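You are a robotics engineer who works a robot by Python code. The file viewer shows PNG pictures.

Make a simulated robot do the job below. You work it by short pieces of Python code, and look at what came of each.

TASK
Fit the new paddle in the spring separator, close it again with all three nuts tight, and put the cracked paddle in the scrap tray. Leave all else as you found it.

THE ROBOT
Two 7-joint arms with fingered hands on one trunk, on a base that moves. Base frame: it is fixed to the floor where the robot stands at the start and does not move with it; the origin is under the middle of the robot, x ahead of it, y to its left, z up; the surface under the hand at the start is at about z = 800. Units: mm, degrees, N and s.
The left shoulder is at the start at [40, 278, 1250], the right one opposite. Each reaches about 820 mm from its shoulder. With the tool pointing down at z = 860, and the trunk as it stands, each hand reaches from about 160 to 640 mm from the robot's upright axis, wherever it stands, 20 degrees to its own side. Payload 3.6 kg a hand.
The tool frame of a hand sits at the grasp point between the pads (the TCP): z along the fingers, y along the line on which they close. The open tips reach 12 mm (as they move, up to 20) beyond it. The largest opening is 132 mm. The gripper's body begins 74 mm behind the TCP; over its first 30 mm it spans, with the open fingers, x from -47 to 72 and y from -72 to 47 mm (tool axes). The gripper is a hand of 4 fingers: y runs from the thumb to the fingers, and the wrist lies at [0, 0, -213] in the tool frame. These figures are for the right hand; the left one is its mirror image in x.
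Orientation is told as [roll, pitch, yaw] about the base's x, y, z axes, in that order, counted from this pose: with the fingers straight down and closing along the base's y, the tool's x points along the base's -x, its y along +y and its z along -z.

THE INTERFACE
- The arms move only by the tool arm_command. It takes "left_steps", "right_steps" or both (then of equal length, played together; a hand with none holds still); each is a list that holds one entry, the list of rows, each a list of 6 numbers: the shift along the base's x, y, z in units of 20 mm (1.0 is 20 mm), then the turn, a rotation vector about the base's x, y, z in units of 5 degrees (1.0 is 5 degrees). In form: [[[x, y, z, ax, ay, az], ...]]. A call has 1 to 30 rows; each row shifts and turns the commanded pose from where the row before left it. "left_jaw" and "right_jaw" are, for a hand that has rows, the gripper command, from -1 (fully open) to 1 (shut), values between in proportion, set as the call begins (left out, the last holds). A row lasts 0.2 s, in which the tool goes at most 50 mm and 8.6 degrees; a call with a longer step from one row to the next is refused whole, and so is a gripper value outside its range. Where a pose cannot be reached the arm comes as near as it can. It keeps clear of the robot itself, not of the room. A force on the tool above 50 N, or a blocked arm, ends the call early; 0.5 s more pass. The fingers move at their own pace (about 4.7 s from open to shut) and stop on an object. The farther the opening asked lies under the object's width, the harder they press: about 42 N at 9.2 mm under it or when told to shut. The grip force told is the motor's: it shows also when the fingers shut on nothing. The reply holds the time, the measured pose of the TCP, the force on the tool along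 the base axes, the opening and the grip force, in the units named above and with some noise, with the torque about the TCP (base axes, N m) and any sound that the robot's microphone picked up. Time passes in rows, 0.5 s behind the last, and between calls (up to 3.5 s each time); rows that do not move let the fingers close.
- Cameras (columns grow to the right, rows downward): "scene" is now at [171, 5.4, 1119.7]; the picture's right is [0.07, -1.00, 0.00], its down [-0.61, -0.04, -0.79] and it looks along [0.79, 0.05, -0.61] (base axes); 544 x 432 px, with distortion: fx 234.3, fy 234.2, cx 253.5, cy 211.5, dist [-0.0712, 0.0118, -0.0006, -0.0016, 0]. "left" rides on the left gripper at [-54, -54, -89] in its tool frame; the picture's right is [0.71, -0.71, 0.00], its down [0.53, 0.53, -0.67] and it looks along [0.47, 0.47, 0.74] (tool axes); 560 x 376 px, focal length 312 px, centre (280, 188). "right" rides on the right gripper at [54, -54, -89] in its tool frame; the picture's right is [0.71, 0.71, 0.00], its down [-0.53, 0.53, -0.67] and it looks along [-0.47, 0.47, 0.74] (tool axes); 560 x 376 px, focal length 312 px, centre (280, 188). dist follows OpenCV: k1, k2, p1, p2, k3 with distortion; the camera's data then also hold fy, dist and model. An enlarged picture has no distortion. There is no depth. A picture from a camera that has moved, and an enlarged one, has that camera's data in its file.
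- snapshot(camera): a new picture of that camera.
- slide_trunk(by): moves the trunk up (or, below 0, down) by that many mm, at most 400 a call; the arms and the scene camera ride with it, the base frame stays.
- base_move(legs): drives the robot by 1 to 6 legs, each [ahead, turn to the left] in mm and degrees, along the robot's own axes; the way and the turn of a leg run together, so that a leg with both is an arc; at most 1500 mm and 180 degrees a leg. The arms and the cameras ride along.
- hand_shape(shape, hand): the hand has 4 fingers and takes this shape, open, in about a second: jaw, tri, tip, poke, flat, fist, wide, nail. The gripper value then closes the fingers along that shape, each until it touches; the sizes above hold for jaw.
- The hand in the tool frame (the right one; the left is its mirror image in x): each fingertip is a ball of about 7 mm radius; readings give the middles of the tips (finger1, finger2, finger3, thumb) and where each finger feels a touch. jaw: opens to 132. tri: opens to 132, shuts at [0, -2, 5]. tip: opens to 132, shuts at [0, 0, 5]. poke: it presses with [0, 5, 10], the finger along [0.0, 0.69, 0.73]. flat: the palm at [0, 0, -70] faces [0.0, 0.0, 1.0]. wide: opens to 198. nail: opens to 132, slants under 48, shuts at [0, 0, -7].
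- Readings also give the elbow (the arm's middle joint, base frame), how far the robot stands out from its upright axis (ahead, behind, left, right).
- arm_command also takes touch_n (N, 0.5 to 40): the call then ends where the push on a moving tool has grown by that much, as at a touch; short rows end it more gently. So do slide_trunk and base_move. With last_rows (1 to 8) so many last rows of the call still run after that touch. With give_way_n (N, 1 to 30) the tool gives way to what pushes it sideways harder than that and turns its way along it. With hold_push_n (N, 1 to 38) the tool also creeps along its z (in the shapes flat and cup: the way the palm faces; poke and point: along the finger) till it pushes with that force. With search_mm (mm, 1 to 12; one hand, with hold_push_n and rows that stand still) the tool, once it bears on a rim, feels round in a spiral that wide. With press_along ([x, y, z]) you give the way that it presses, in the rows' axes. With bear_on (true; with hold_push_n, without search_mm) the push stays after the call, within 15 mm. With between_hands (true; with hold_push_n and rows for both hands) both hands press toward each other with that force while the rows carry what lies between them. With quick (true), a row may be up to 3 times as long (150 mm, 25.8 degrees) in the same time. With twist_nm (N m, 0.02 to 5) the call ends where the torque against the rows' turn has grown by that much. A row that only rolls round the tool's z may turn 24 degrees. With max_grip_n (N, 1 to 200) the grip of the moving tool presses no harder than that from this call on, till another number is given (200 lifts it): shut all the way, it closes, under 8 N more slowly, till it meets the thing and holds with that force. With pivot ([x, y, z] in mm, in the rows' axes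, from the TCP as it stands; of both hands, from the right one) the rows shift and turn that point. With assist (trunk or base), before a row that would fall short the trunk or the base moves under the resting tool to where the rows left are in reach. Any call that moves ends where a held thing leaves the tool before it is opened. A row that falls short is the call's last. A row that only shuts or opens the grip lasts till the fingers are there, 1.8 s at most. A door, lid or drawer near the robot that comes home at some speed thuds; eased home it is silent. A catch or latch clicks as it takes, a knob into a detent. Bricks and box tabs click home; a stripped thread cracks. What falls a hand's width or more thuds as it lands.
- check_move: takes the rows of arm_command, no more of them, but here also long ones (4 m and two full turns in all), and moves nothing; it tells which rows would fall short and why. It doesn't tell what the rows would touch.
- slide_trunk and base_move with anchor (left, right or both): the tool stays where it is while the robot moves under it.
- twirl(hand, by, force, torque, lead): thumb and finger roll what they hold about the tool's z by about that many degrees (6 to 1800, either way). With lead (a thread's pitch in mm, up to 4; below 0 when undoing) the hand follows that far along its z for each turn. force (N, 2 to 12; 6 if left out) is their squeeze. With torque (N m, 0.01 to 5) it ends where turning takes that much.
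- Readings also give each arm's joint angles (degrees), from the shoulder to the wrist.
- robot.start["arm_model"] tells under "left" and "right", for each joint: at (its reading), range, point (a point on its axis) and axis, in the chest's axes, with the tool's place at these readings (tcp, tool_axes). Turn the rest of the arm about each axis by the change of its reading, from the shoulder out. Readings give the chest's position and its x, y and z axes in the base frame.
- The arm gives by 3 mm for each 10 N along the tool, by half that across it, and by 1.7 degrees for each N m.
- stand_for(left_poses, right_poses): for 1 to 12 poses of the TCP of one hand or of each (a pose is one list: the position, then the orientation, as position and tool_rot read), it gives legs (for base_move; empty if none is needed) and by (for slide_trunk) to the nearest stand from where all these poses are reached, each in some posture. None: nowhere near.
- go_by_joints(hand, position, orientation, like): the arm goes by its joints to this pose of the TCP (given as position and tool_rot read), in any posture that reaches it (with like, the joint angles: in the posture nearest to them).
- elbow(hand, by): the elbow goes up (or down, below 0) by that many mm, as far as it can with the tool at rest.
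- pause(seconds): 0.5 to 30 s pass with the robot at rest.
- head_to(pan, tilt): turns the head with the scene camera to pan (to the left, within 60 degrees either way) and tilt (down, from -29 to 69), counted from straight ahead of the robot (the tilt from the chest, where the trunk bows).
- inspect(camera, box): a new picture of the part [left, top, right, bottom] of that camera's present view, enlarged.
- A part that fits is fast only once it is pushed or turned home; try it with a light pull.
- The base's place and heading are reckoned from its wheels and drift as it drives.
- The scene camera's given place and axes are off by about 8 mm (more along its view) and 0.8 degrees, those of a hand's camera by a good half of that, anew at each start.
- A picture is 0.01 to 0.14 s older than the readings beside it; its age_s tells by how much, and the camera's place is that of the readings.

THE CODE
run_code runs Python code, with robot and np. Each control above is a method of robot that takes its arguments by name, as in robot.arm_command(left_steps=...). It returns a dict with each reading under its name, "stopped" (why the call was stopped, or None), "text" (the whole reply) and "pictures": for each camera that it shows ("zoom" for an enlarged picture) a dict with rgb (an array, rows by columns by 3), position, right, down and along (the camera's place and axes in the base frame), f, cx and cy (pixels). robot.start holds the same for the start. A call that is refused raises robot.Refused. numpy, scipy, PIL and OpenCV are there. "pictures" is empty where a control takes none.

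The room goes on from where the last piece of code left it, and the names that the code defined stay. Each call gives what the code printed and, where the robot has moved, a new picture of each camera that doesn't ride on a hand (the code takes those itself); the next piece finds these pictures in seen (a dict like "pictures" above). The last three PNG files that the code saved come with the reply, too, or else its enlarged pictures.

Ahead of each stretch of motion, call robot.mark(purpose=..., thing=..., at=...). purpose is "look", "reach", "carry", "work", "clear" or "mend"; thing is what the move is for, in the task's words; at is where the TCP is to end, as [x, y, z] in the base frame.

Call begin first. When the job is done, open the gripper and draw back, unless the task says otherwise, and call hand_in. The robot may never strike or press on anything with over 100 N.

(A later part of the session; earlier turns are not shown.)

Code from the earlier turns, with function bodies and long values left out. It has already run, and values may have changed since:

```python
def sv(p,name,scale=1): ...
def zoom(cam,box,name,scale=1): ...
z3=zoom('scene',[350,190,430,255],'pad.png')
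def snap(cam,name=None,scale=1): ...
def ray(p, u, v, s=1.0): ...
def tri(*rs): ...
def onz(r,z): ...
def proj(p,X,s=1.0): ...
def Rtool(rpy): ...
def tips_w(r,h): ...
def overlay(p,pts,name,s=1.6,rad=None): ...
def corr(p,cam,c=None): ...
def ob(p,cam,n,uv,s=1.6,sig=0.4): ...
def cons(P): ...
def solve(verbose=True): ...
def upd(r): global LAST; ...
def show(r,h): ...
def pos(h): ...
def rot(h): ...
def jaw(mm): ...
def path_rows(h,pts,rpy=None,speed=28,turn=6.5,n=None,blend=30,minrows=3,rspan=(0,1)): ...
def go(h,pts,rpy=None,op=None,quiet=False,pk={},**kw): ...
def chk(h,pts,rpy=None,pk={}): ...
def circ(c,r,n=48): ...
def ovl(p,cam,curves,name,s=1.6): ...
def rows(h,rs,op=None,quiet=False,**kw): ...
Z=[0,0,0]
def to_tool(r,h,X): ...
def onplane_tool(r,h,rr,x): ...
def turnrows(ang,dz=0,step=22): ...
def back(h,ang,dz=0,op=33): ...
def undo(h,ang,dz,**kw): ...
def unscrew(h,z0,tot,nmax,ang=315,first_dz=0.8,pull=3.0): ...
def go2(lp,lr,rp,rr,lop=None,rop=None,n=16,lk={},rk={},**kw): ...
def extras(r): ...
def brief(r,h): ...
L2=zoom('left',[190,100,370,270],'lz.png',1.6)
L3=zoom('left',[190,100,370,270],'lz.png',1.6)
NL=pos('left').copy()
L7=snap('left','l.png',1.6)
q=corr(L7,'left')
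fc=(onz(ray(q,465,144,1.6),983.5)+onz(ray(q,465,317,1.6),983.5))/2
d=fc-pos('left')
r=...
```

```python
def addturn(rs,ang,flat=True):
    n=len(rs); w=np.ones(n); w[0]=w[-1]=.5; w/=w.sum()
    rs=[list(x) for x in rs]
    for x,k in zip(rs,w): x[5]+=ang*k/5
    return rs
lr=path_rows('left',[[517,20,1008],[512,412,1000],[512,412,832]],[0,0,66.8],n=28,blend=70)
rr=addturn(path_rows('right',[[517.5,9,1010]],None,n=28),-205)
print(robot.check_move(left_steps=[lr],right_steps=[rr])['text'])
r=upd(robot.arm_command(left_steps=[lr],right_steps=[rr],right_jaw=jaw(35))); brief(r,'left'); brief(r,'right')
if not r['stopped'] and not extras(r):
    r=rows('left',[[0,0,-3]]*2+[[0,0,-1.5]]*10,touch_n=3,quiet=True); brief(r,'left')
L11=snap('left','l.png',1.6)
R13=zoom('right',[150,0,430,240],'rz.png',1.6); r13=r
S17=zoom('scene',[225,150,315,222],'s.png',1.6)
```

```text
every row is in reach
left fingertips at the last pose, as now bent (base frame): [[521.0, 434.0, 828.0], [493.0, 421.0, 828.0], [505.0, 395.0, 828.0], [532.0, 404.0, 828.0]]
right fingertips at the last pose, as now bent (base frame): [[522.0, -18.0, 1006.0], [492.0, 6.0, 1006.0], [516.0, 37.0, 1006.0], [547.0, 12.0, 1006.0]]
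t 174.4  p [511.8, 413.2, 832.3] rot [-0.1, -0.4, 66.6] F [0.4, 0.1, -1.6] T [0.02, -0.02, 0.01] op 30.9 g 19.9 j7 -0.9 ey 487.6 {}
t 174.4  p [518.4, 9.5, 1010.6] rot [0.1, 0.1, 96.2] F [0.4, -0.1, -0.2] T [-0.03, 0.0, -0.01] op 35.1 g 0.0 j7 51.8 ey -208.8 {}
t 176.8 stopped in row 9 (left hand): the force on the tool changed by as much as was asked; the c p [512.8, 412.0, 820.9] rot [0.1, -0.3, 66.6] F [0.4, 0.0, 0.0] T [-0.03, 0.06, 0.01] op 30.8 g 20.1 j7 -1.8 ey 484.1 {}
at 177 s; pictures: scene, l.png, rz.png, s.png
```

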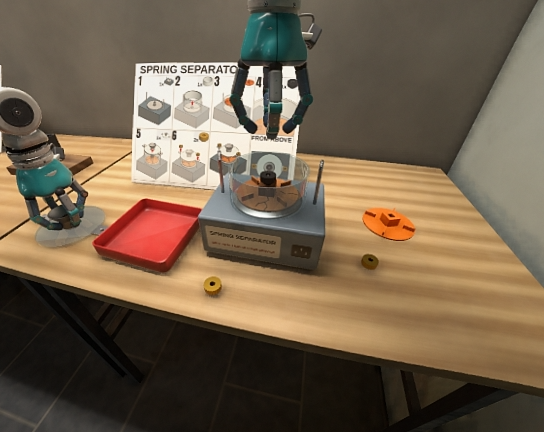

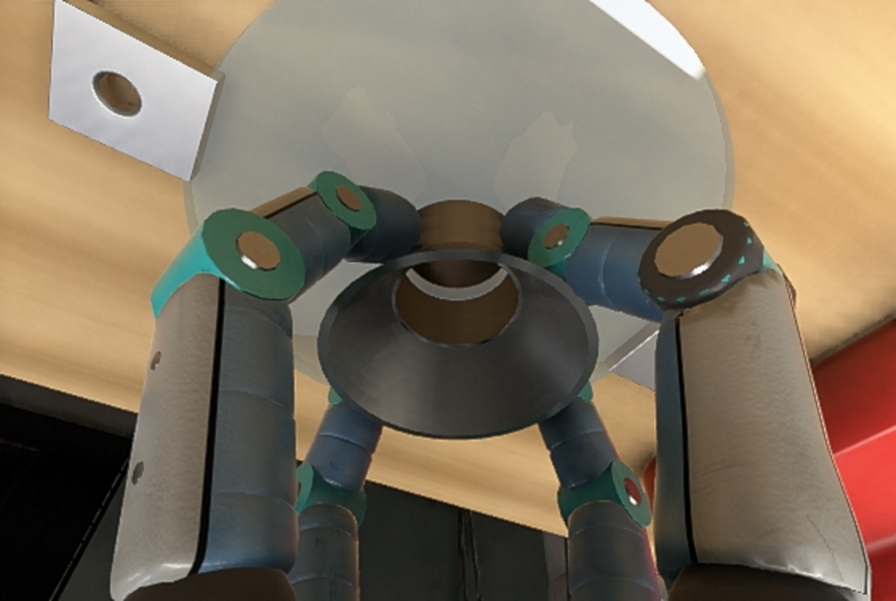

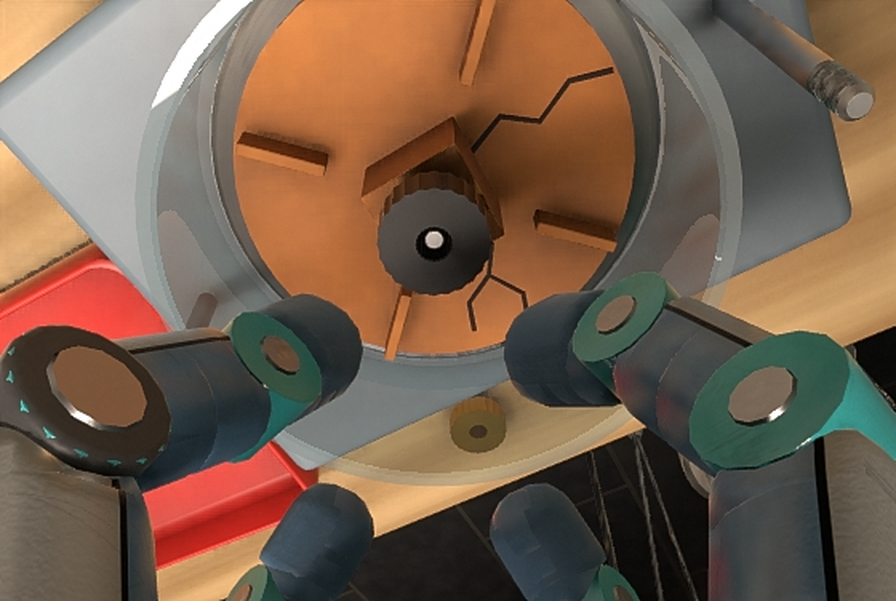

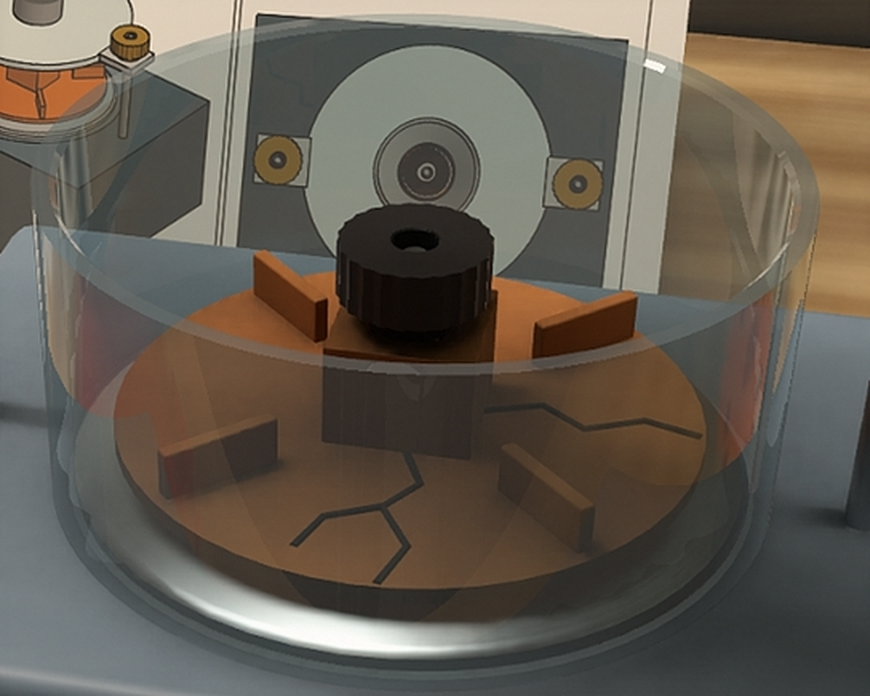

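```python
q=corr(R13,'right'); qs=corr(S17,'scene')
print('nut top',tri(ray(q,434,243,1.6),ray(qs,415,239,1.6)),'post R',onz(ray(q,860,105,1.6),964.1))
print('hub top corner back-right',tri(ray(q,455,142,1.6),ray(qs,496,291,1.6)))
print('hub bottom front-right',tri(ray(q,500,212,1.6),ray(qs,470,457,1.6)))
for z in (899,):
    a=onz(ray(qs,323,441,1.6),z);b=onz(ray(qs,470,457,1.6),z);print(a,b,np.linalg.norm(a-b),np.degrees(np.arctan2(*(a-b)[1::-1])))
    a=onz(ray(q,366,170,1.6),z);b=onz(ray(q,453,117,1.6),z);print(a,b,np.linalg.norm(a-b),np.degrees(np.arctan2(*(a-b)[1::-1])))
def ang(a,b): return np.degrees(np.arctan2(a[1]-b[1],a[0]-b[0]))
a=onz(ray(q,238,146,1.6),907);b=onz(ray(q,614,247,1.6),907);print('vanes',a,b,ang(a,b),(a+b)/2)
a=onz(ray(q,486,0,1.6),907);b=onz(ray(q,390,358,1.6),907);print('vanes',a,b,ang(a,b))
c=[517.9,8.9]
cs=[circ(c+[929.6],13),circ(c+[917.6],13),circ(c+[944.5],63),circ(c+[944.5],60),circ(c+[899],52)]
ovl(R13,'right',cs,'rz.png'); ovl(S17,'scene',cs,'s.png')
```

```text
nut top (array([520. ,   9.4, 930.1]), [0.4, 0.4]) post R [508.2 -69.6 964.1]
hub top corner back-right (array([530.7,  -5.1, 914.7]), [0.3, 0.3])
hub bottom front-right (array([503.7,  -1. , 897.7]), [1.0, 1.0])
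[504.4  23.3 899. ] [501.3  -1.9 899. ] 25.363637719368896 83.06327690217375
[534.9  20.2 899. ] [531.3  -5.1 899. ] 25.584445973440257 81.90500463304576
vanes [560.5  38.2 907. ] [480.9 -19.8 907. ] 36.10850020253554 [520.7   9.2 907. ]
vanes [548.1 -26.6 907. ] [491.2  48.8 907. ] -52.97239192498479
at 177 s; pictures: rz.png, s.png
```

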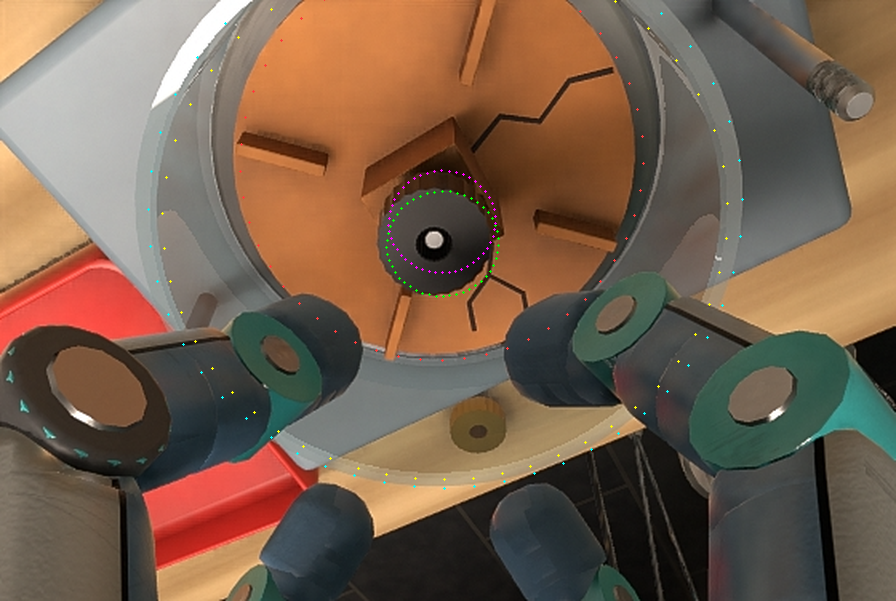

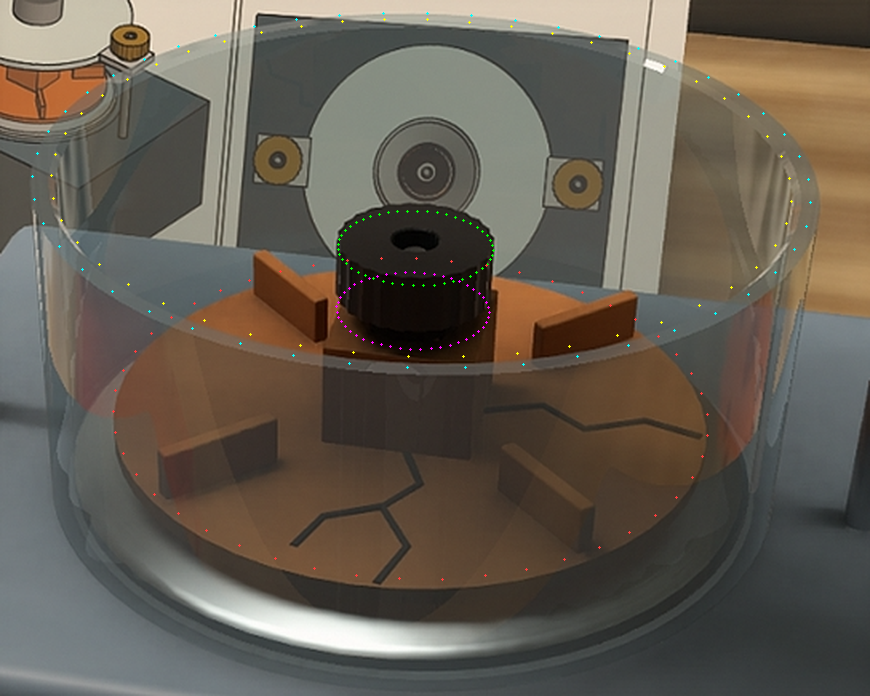

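```python
robot.mark(purpose='reach',thing='black paddle nut',at=[519,9,930.5])
p=pos('right'); print(p)
dz=(930.5-p[2])/16
rs=[[.15 if i<8 else 0,0,dz,0,0,-96/13 if i<13 else 0] for i in range(16)]
r=rows('right',rs,touch_n=5,quiet=True); brief(r,'right')
R14=zoom('right',[190,100,370,270],'rz.png',1.6)
S18=zoom('scene',[215,130,325,218],'s.png',1.6)
```

```text
[ 518.2    9.2 1010.6]
t 180.5  p [520.6, 9.0, 930.5] rot [0.1, 0.3, 0.4] F [0.0, 0.8, 0.2] T [0.04, -0.01, -0.02] op 35.1 g 0.1 j7 143.6 ey -194.2 {}
at 181 s; pictures: scene, rz.png, s.png
```

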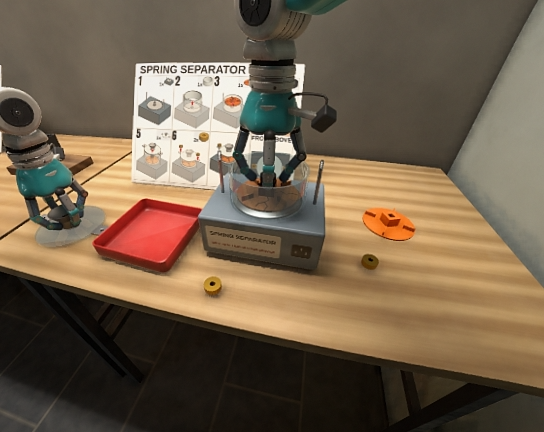

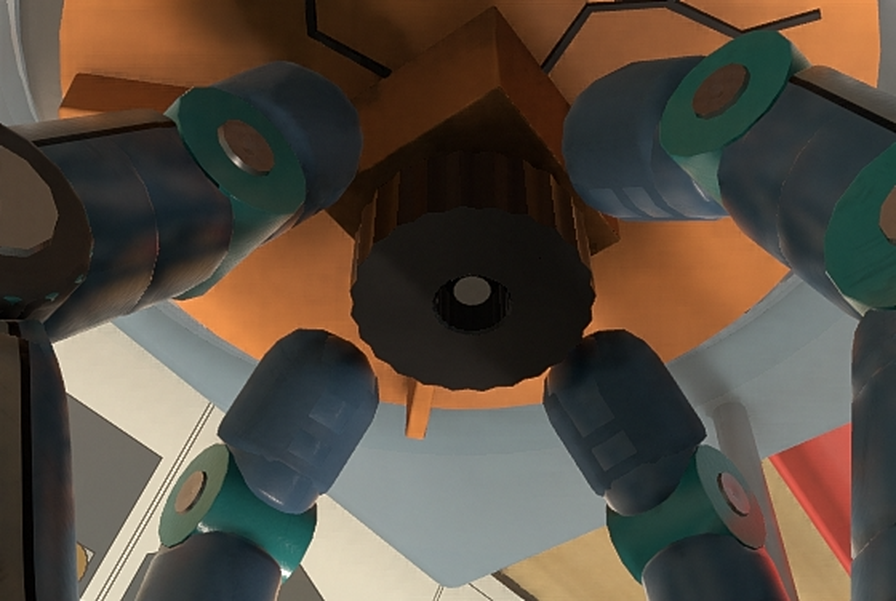

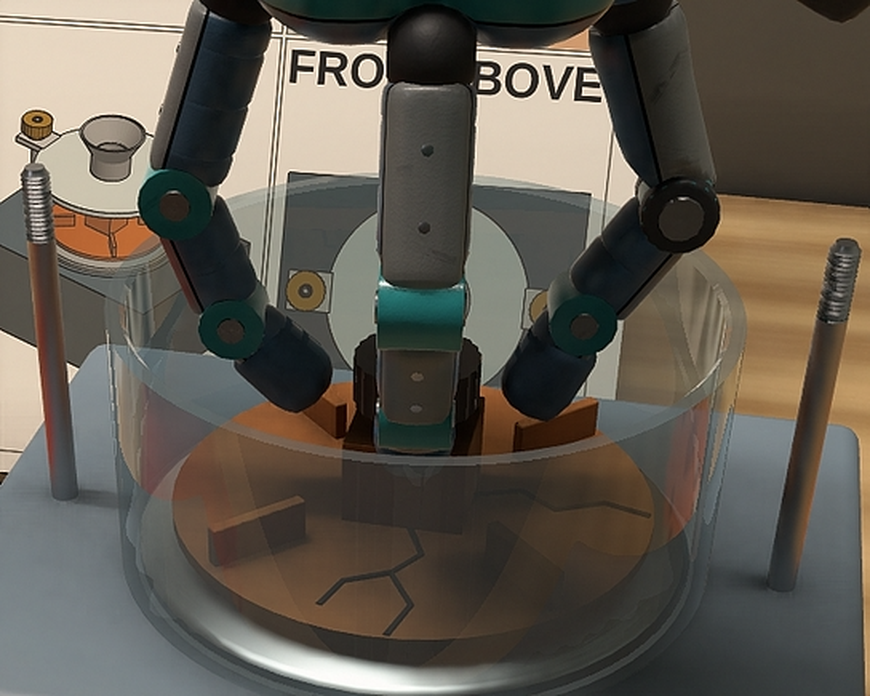

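```python
robot.mark(purpose='work',thing='black paddle nut',at=[519,9.5,936])
r=rows('right',[[-1,.8,0],Z,Z,Z],op=0,quiet=True); brief(r,'right')
r=rows('right',[[0,0,0,0,0,4]]*3+[[0,0,0,0,0,8]]*4,twist_nm=.35,quiet=True); brief(r,'right')
R15=zoom('right',[190,100,370,270],'rz.png',1.6)
S18=zoom('scene',[215,130,325,218],'s.png',1.6)
```

```text
t 181.8  p [518.2, 8.8, 929.7] rot [0.1, 0.3, 0.5] F [-0.27, -0.93, 0.66] T [0.0, 0.05, -0.04] op 23.2 g 14.8 j7 143.9 ey -194.2 {}
t 183.7  p [517.8, 8.9, 929.7] rot [0.0, 0.4, 44.7] F [-1.6, -0.7, -0.3] T [-0.01, 0.0, -0.06] op 22.7 g 20.4 j7 100.9 ey -193.1 {}
at 184 s; pictures: scene, rz.png, s.png
```

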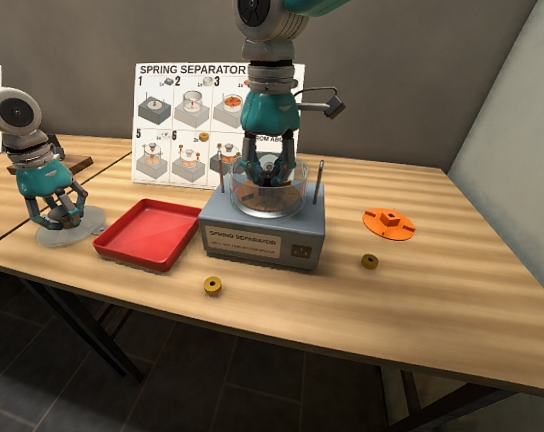

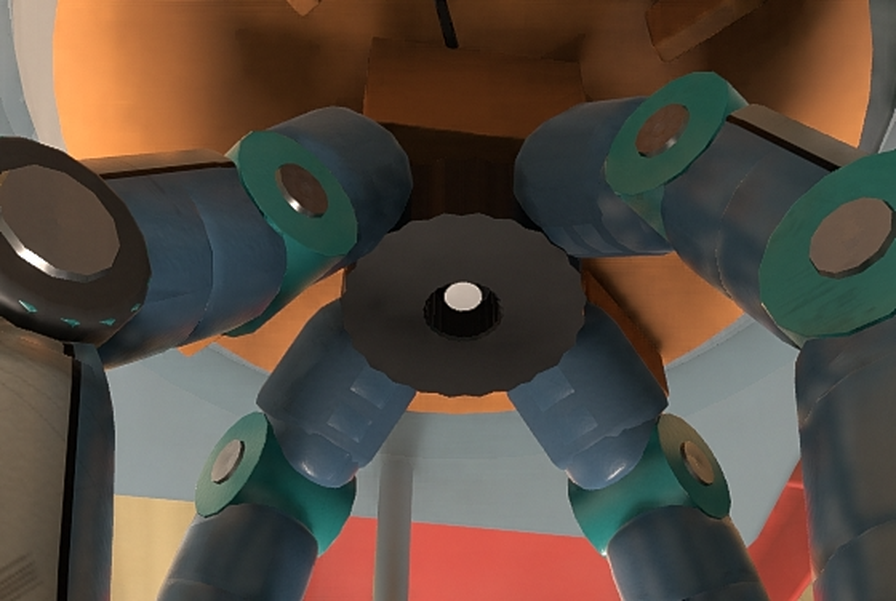

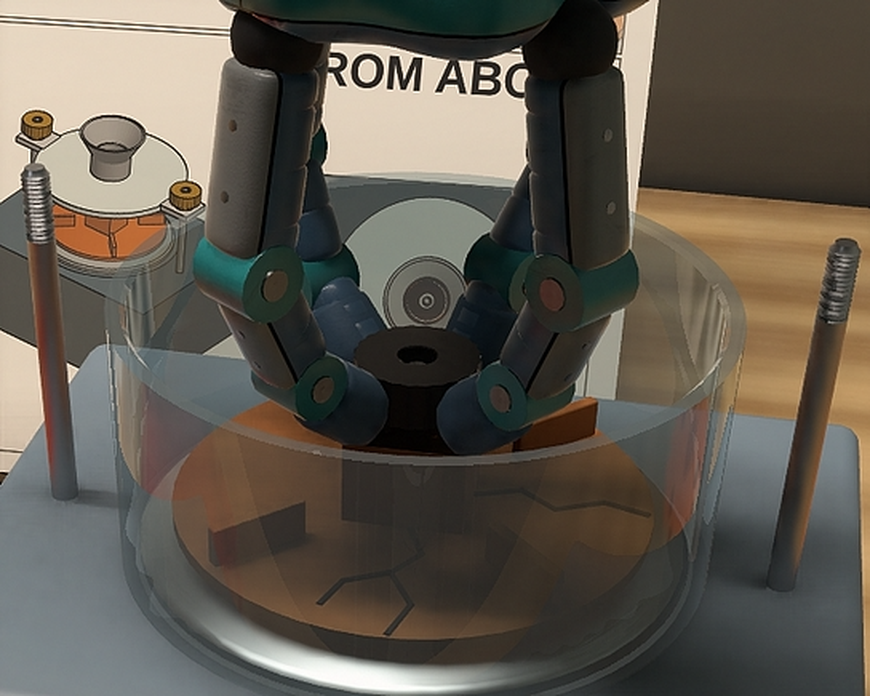

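```python
r=rows('right',turnrows(256,0.7),twist_nm=.4,quiet=True); brief(r,'right'); totB=300
bz=0.3
for i in range(4):
    if r['stopped'] or extras(r): break
    r=back('right',-315,bz); zb=r['right_position'][2]
    if r['stopped'] or extras(r): break
    r=undo('right',315,1.0 if i<2 else 3.2); totB+=315
    if i>=2:
        bz=-1.2
        if r['right_mean force'][2]>-1.5: break
print(totB)
R16=zoom('right',[190,100,370,270],'rz.png',1.6)
S18=zoom('scene',[215,130,325,218],'s.png',1.6)
```

```text
t 186.8  p [519.0, 8.2, 929.9] rot [-0.3, -0.1, -59.6] F [-0.6, -2.8, -0.2] T [-0.05, -0.02, -0.03] op 22.3 g 20.1 j7 -152.7 ey -207.8 {}
t 191.5  p [519.8, 9.4, 932.7] rot [0.1, 0.2, -14.9] F [0.4, -0.4, 0.1] T [0.01, 0.03, -0.02] op 33.7 g 0.1 j7 159.2 ey -189.3 {}
t 197.0  p [519.5, 9.0, 931.3] rot [-0.1, -0.1, -59.8] F [1.79, -1.48, -2.02] T [-0.01, 0.02, -0.01] op 24.8 g 19.4 j7 -152.2 ey -210.2 {}
t 201.7  p [517.7, 9.5, 933.5] rot [0.0, -0.1, -14.8] F [0.1, 0.2, 0.0] T [0.01, 0.0, 0.03] op 33.0 g 0.1 j7 159.5 ey -191.5 {}
t 207.2  p [519.4, 8.9, 933.2] rot [0.0, -0.1, -59.7] F [-0.91, -2.07, -0.78] T [-0.03, 0.01, 0.02] op 23.7 g 20.1 j7 -152.2 ey -211.8 {}
t 211.9  p [519.6, 10.0, 933.7] rot [0.1, 0.2, -14.6] F [0.5, -0.3, -0.1] T [0.0, 0.03, 0.03] op 33.7 g 0.1 j7 159.2 ey -193.1 {}
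t 217.4  p [519.6, 8.3, 934.8] rot [-0.1, 0.0, -59.6] F [-0.69, -2.11, -3.51] T [-0.04, 0.01, -0.01] op 23.6 g 20.0 j7 -152.2 ey -211.4 {}
t 222.5  p [519.6, 9.8, 936.2] rot [-0.2, 0.1, -14.9] F [-0.2, 0.0, 0.6] T [0.0, 0.03, -0.02] op 32.5 g 0.1 j7 160.6 ey -198.2 {}
t 228.0  p [519.2, 9.7, 938.1] rot [-0.3, -0.1, -59.6] F [0.09, -0.19, -0.22] T [-0.02, 0.02, 0.01] op 23.1 g 20.2 j7 -152.4 ey -212.3 {}
1560
at 228 s; pictures: scene, rz.png, s.png
```

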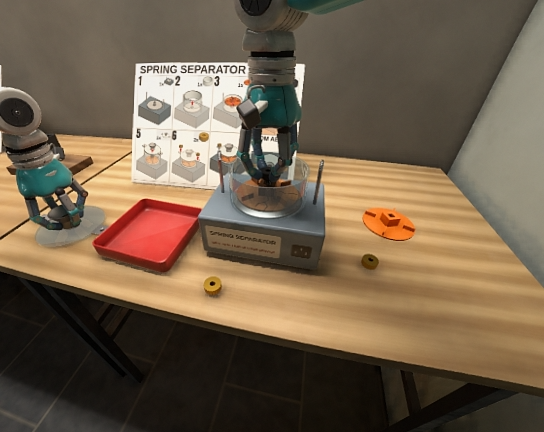

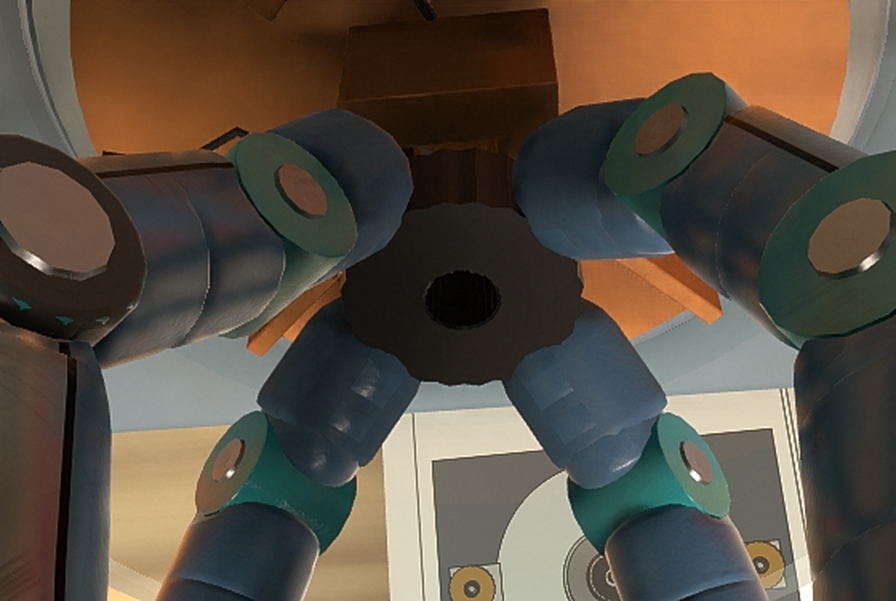

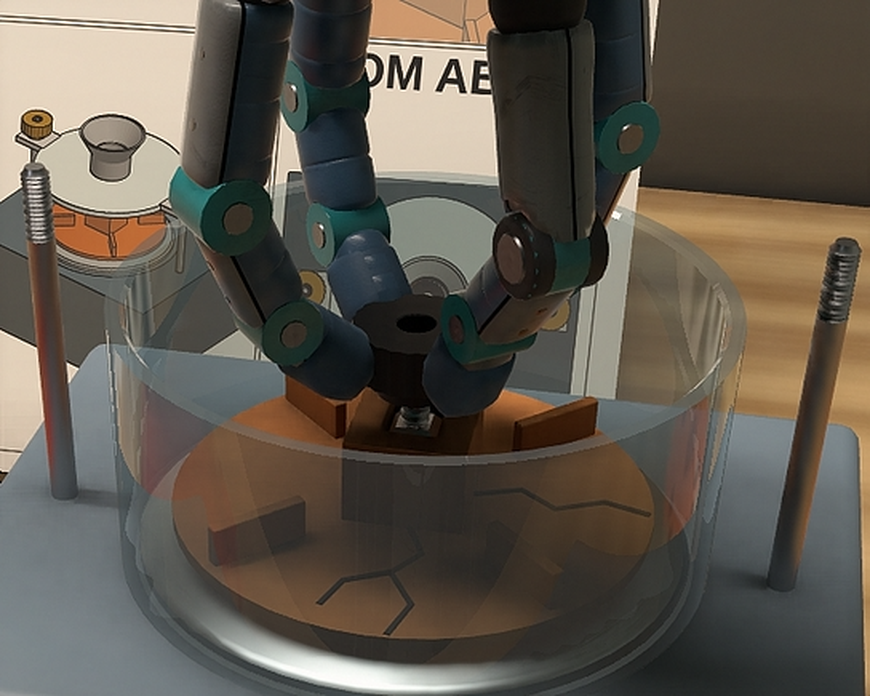

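```python
robot.mark(purpose='carry',thing='black paddle nut',at=[380,-35,817])
r=rows('right',[[0,0,1.5]]+[[0,0,4]]*4,touch_n=4,quiet=True); brief(r,'right')
RpB=zoom('right',[190,40,370,230],'rz.png',1.6); SpB=zoom('scene',[225,140,315,212],'s.png',1.6); rBp=r
Snp=zoom('scene',[345,187,435,259],'np.png',1.6)
q=corr(z3,'scene')
P=np.array([onz(ray(q,*uv,1),822) for uv in [(215,150),(285,141),(337,192),(260,197)]])
print(P,P.mean(0),[(round(np.linalg.norm(P[i]-P[i-1]),1),round(ang(P[i],P[i-1])%90,1)) for i in range(4)])
print('vanes',ang(onz(ray(q,104,138,1),812),onz(ray(q,437,257,1),812))%90,ang(onz(ray(q,222,276,1),812),onz(ray(q,297,121,1),812))%90)
```

```text
t 229.5  p [519.1, 9.7, 955.9] rot [-0.3, 0.0, -59.6] F [-0.4, -0.3, -0.1] T [-0.03, 0.01, 0.0] op 23.1 g 19.8 j7 -151.7 ey -214.2 {}
[[ 577.6 -231.2  822. ]
 [ 584.3 -255.7  822. ]
 [ 558.3 -261.1  822. ]
 [ 553.9 -236.2  822. ]] [ 568.5 -246.1  822. ] [(np.float64(24.2), np.float64(11.9)), (np.float64(25.4), np.float64(15.3)), (np.float64(26.6), np.float64(11.6)), (np.float64(25.3), np.float64(9.9))]
vanes 56.59538781023221 56.39664841820593
at 230 s; pictures: scene, rz.png, s.png, np.png
```

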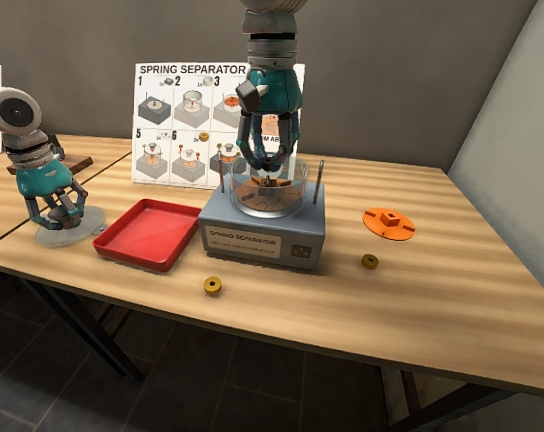

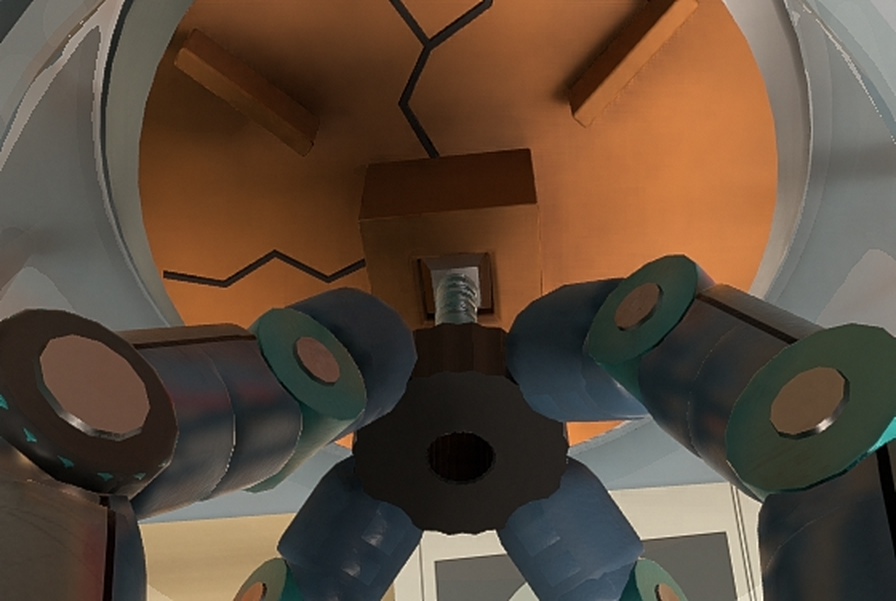

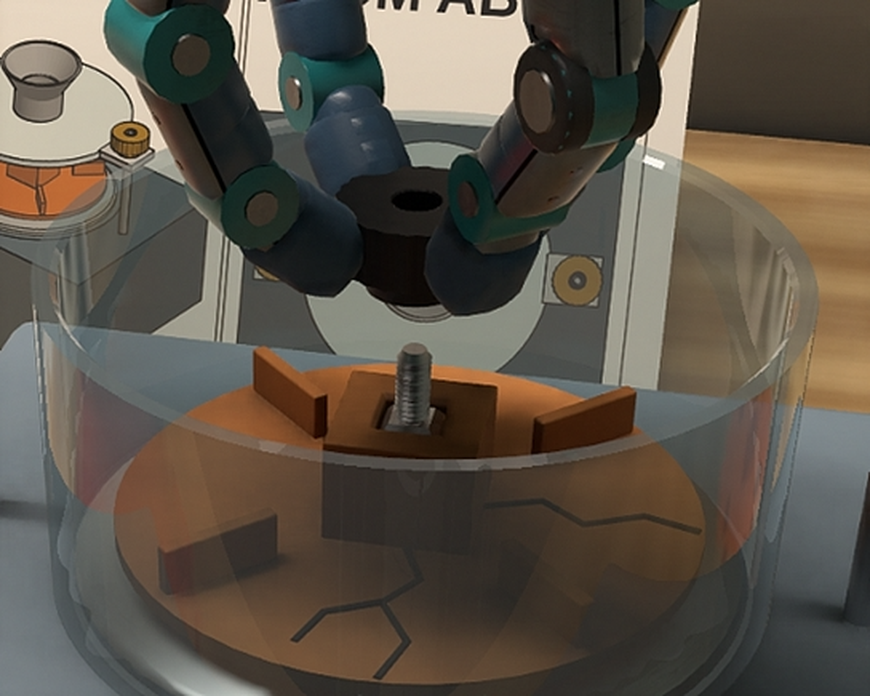

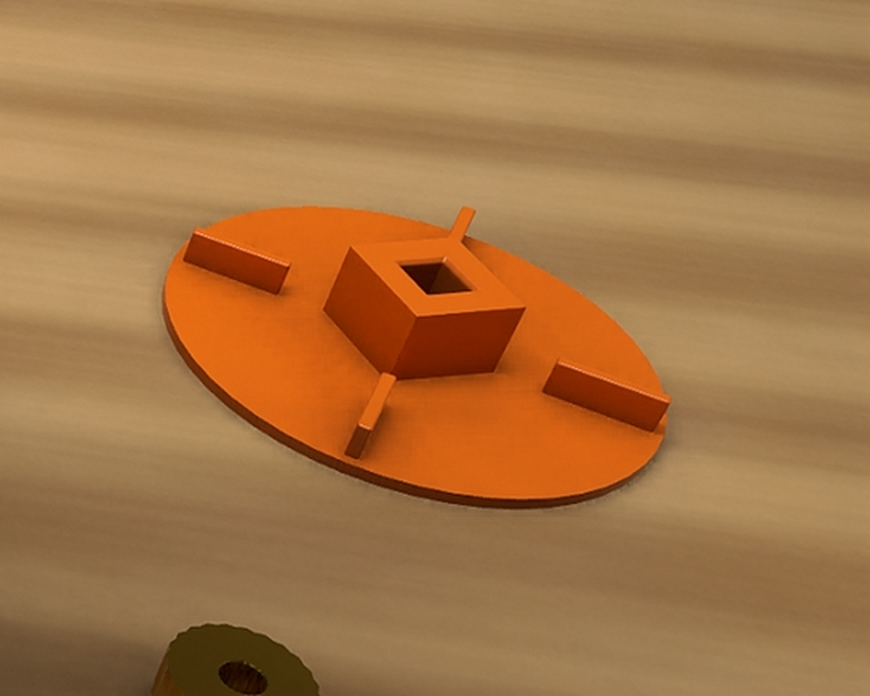

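```python
LIDT=pos('left').copy(); print(LIDT,rot('left'))
rr=path_rows('right',[[519,9.7,982],[380,-45,975],[376,-45,830]],[0,0,-57],n=18,blend=50)
lr=[[0,0,-.4/20,0,0,0]]+[[0]*6]*8+[[0,0,d/20,0,0,0] for d in (3,6,9,11,11,11,9,6,3)]
t=robot.check_move(left_steps=[lr],right_steps=[rr])['text']; print(t[:200])
if t.startswith('every row'):
    r=upd(robot.arm_command(left_steps=[lr],right_steps=[rr],left_jaw=jaw(68))); brief(r,'left'); brief(r,'right')
    if not r['stopped'] and not extras(r):
        r=rows('right',[[0,0,-3]]*2+[[0,0,-1.5]]*10,touch_n=2.5,quiet=True); brief(r,'right')
L12=snap('left','l.png',1.6); rl12=r
R17=snap('right','r.png',1.6)
```

```text
[512.9 412.1 820.9] [ 0.  -0.3 66.6]
every row is in reach
left fingertips at the last pose, as now bent (base frame): [[521.0, 434.0, 884.0], [493.0, 421.0, 884.0], [505.0, 395.0, 883.0], [532.0, 404.0, 883.0]]
right fingertips at the l
t 233.6  p [512.1, 413.3, 887.7] rot [-0.1, -0.4, 66.6] F [0.8, -1.0, 0.2] T [-0.01, 0.03, -0.04] op 67.3 g 0.1 j7 1.7 ey 501.6 {}
t 233.6  p [375.2, -43.7, 831.8] rot [0.4, 0.1, -57.0] F [0.5, 0.3, 0.0] T [0.0, 0.01, 0.0] op 23.1 g 19.9 j7 -122.4 ey -300.1 {}
t 236.2 stopped in row 11 (right hand): the force on the tool changed by as much as was asked; the p [376.0, -44.1, 816.0] rot [0.4, 0.1, -57.0] F [-0.1, -1.1, -0.2] T [-0.03, 0.01, 0.01] op 23.1 g 20.3 j7 -123.0 ey -293.8 {}
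at 236 s; pictures: scene, l.png, r.png
```

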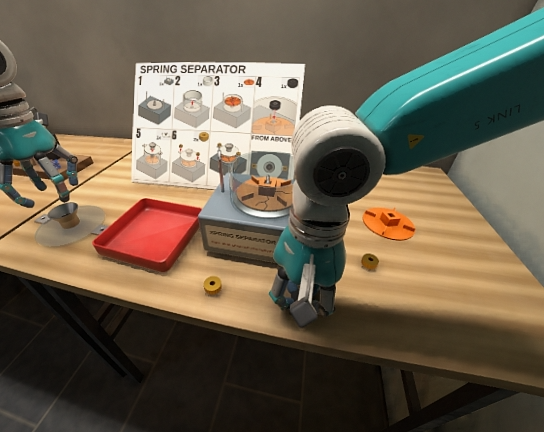

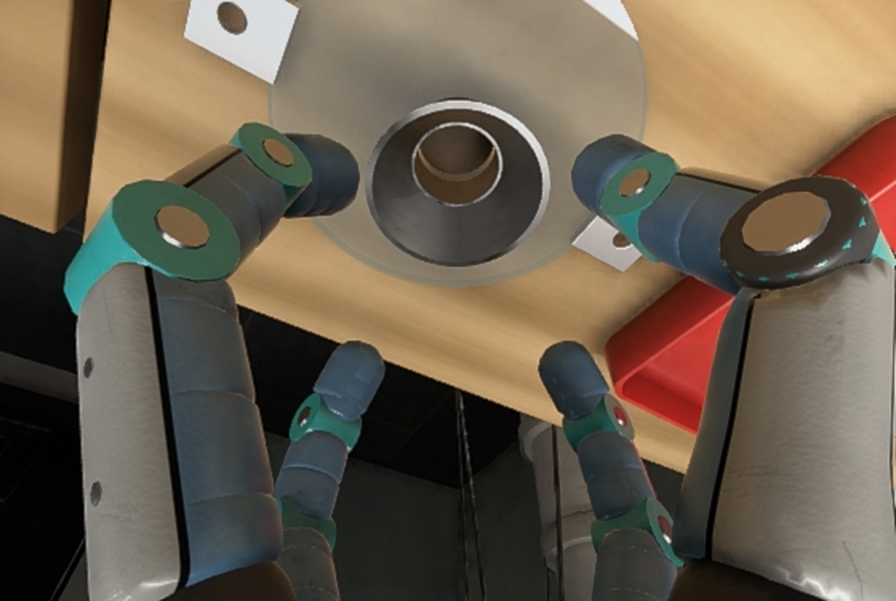

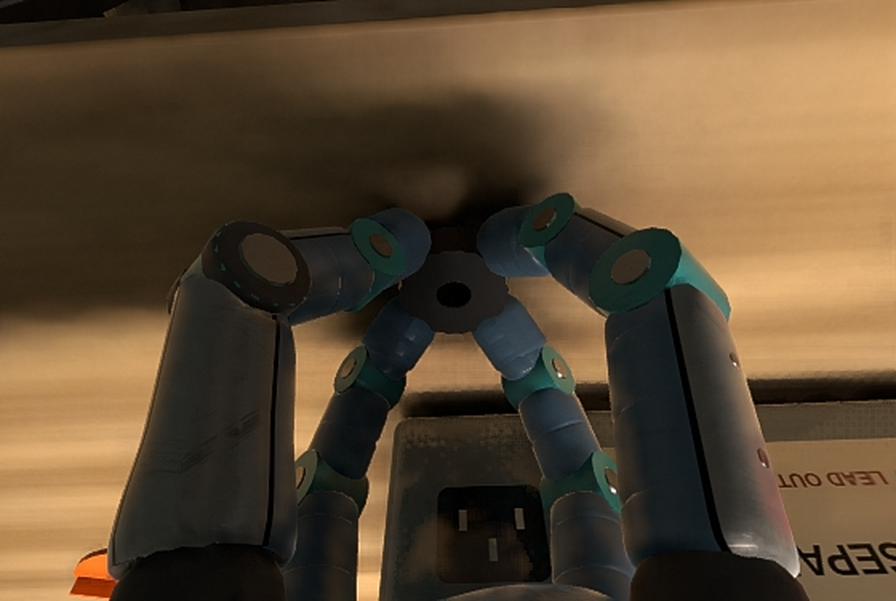

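```python
robot.mark(purpose='clear',thing='black paddle nut',at=[376,-45,880])
r=rows('right',[[0,0,-.5],Z,Z],op=40,quiet=True); brief(r,'right')
NB=pos('right').copy(); R18=zoom('right',[190,100,370,270],'rz0.png',1.6); r18=r
robot.mark(purpose='reach',thing='cracked paddle',at=[518,9,913])
r=go2([[514,300,1005],[518.3,9,1005],[518.3,9,960]],[0,0,81.6],[[NB[0],NB[1],880],[385,-125,882],[520,-175,878],[568,-246,870],[568,-246,850]],[0,0,-78.5],lop=33,n=22,lk=dict(blend=60),rk=dict(blend=30,rspan=(.5,.95)))
rl13=r
L13=zoom('left',[150,30,430,270],'lz.png',1.6)
R19=zoom('right',[150,30,430,270],'rz.png',1.6)
S19=zoom('scene',[205,110,340,218],'s.png',1.6)
```

```text
t 237.8  p [375.9, -44.8, 815.3] rot [0.4, 0.1, -57.0] F [-0.11, -0.01, -0.22] T [-0.01, -0.03, -0.01] op 40.4 g 0.1 j7 -123.0 ey -293.8 {}
t 242.5  p [518.5, 8.1, 961.5] rot [0.2, 0.0, 81.5] F [-0.3, 0.0, 0.6] T [-0.01, -0.02, 0.01] op 33.1 g 0.0 j7 51.1 ey 238.3 {}
t 242.5  p [568.7, -245.0, 849.1] rot [-0.1, 0.1, -78.4] F [-0.7, 0.3, 0.9] T [-0.01, 0.0, 0.0] op 40.4 g 0.1 j7 -157.9 ey -367.4 {}
at 243 s; pictures: scene, lz.png, rz.png, s.png
```

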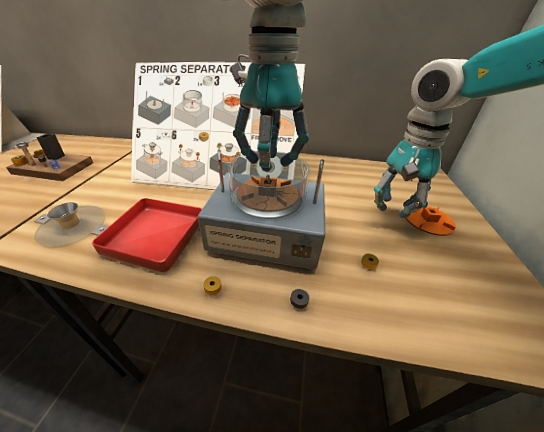

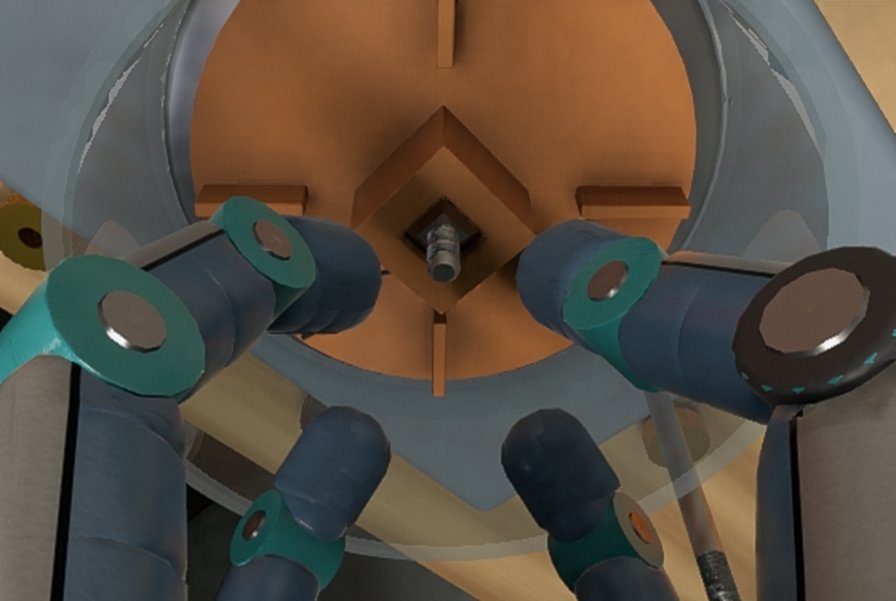

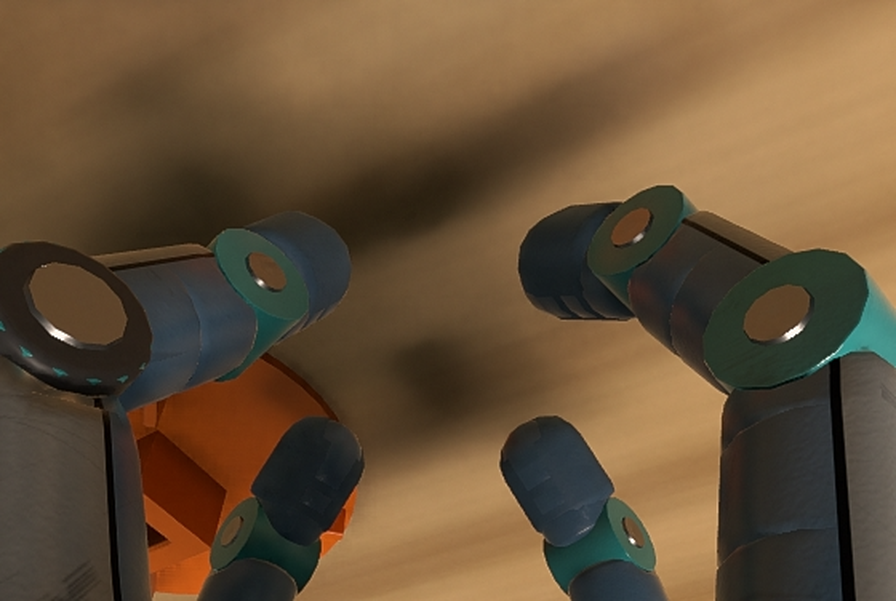

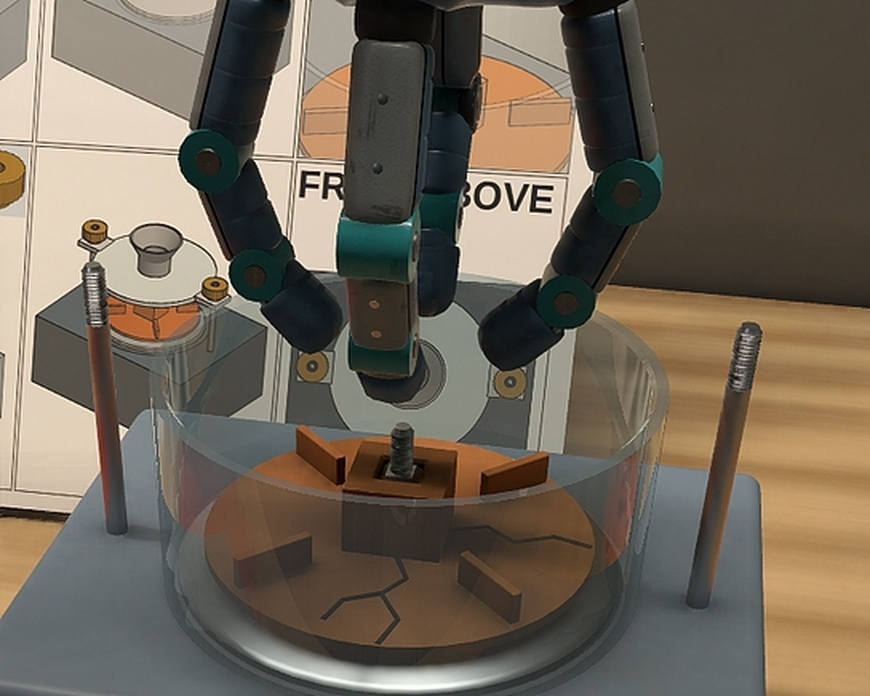

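```python
print(rl13['text'][-420:])
Snp2=zoom('scene',[385,185,475,257],'np.png',1.6)
R20=snap('right','r.png',1.6)
q=corr(L13,'left')
print('shaft tip',onz(ray(q,443,272,1.6),927),'hub',np.mean([onz(ray(q,*uv,1.6),915) for uv in [(444,146),(353,229),(536,231),(441,313)]],0),pos('left'))
print('vanes',ang(onz(ray(q,196,210,1.6),907),onz(ray(q,690,213,1.6),907))%90)
```

```text
[335.8, -367.4, 1184.9]
left joints allow a turn about the tool's z of: [220.0, -120.0]
right joints allow a turn about the tool's z of: [330.0, -10.0]
trunk travel left (down, up): [-514.0, 162.0]
robot x, y, heading: [-0.4, -2.2, -0.3]
stands out: [630.0, 260.0, 346.0, 441.0]
chest position: [3.6, 0.2, 1236.5]
chest axes: [[1.0, 0.0002, -0.0092], [-0.0002, 1.0, 0.0], [0.0092, 0.0, 1.0]]
head pan, tilt: [3.8, 37.4]
shaft tip [518.9   8.3 927. ] hub [519.8   8.8 915. ] [518.5   8.1 961.5]
vanes 36.38468973975503
at 243 s; pictures: np.png, r.png
```

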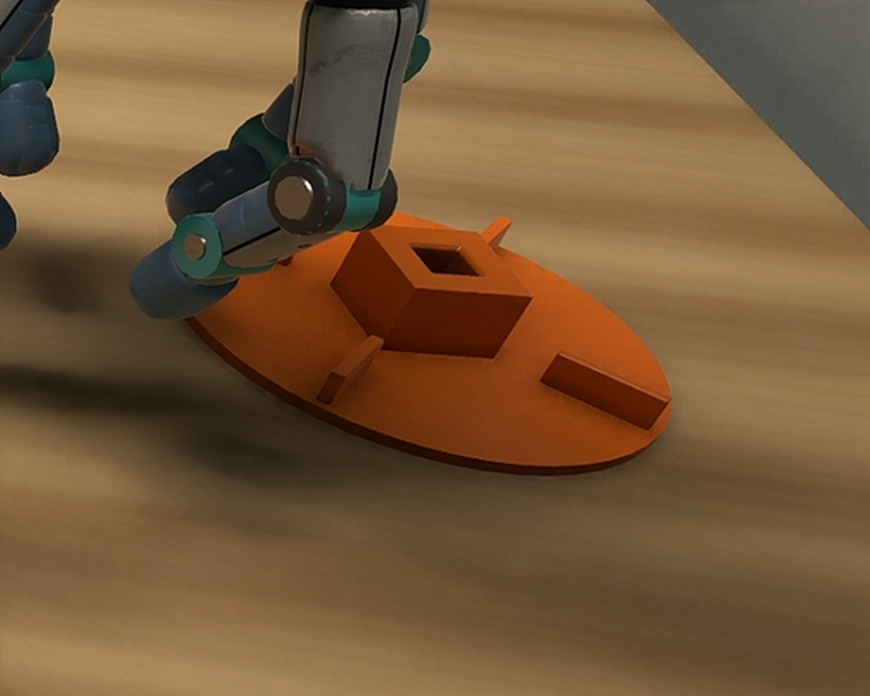

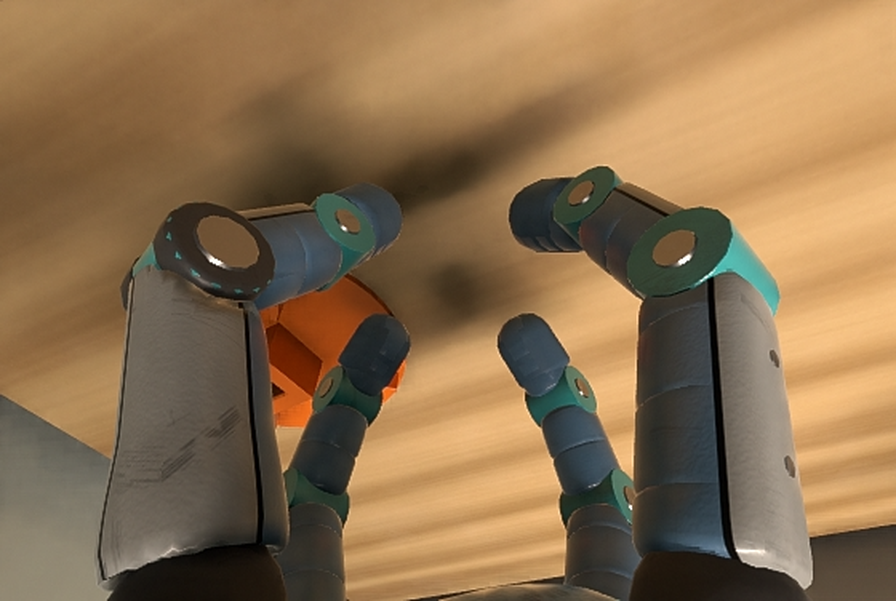

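```python
q=corr(Snp2,'scene')
P=np.array([onz(ray(q,*uv,1.6),822) for uv in [(366,226),(477,234),(532,297),(414,288)]])
NP=P.mean(0);print(P,NP,[(round(np.linalg.norm(P[i]-P[i-1]),1),round(ang(P[i],P[i-1])%90,1)) for i in range(4)])
print('vanes',ang(onz(ray(q,338,376,1.6),812),onz(ray(q,504,218,1.6),812))%90)
r=rows('left',[[.3,.3,-4],[.2,.2,-5]]+[[0,0,-5]]*4+[[0,0,-3]]*6,touch_n=3,quiet=True); brief(r,'left')
L14=zoom('left',[190,100,370,270],'lz.png',1.6)
S20=zoom('scene',[215,130,325,218],'s.png',1.6)
```

```text
[[ 601.4 -331.4  822. ]
 [ 600.  -356.6  822. ]
 [ 575.1 -355.3  822. ]
 [ 576.6 -329.7  822. ]] [ 588.3 -343.3  822. ] [(np.float64(24.9), np.float64(86.0)), (np.float64(25.2), np.float64(86.8)), (np.float64(24.9), np.float64(87.0)), (np.float64(25.6), np.float64(86.7))]
vanes 42.40697251125846
t 245.5  p [518.6, 7.8, 913.2] rot [0.2, 0.0, 81.5] F [0.4, 0.0, 0.6] T [0.0, -0.01, -0.02] op 33.1 g 0.0 j7 48.8 ey 234.1 {}
at 246 s; pictures: scene, lz.png, s.png
```

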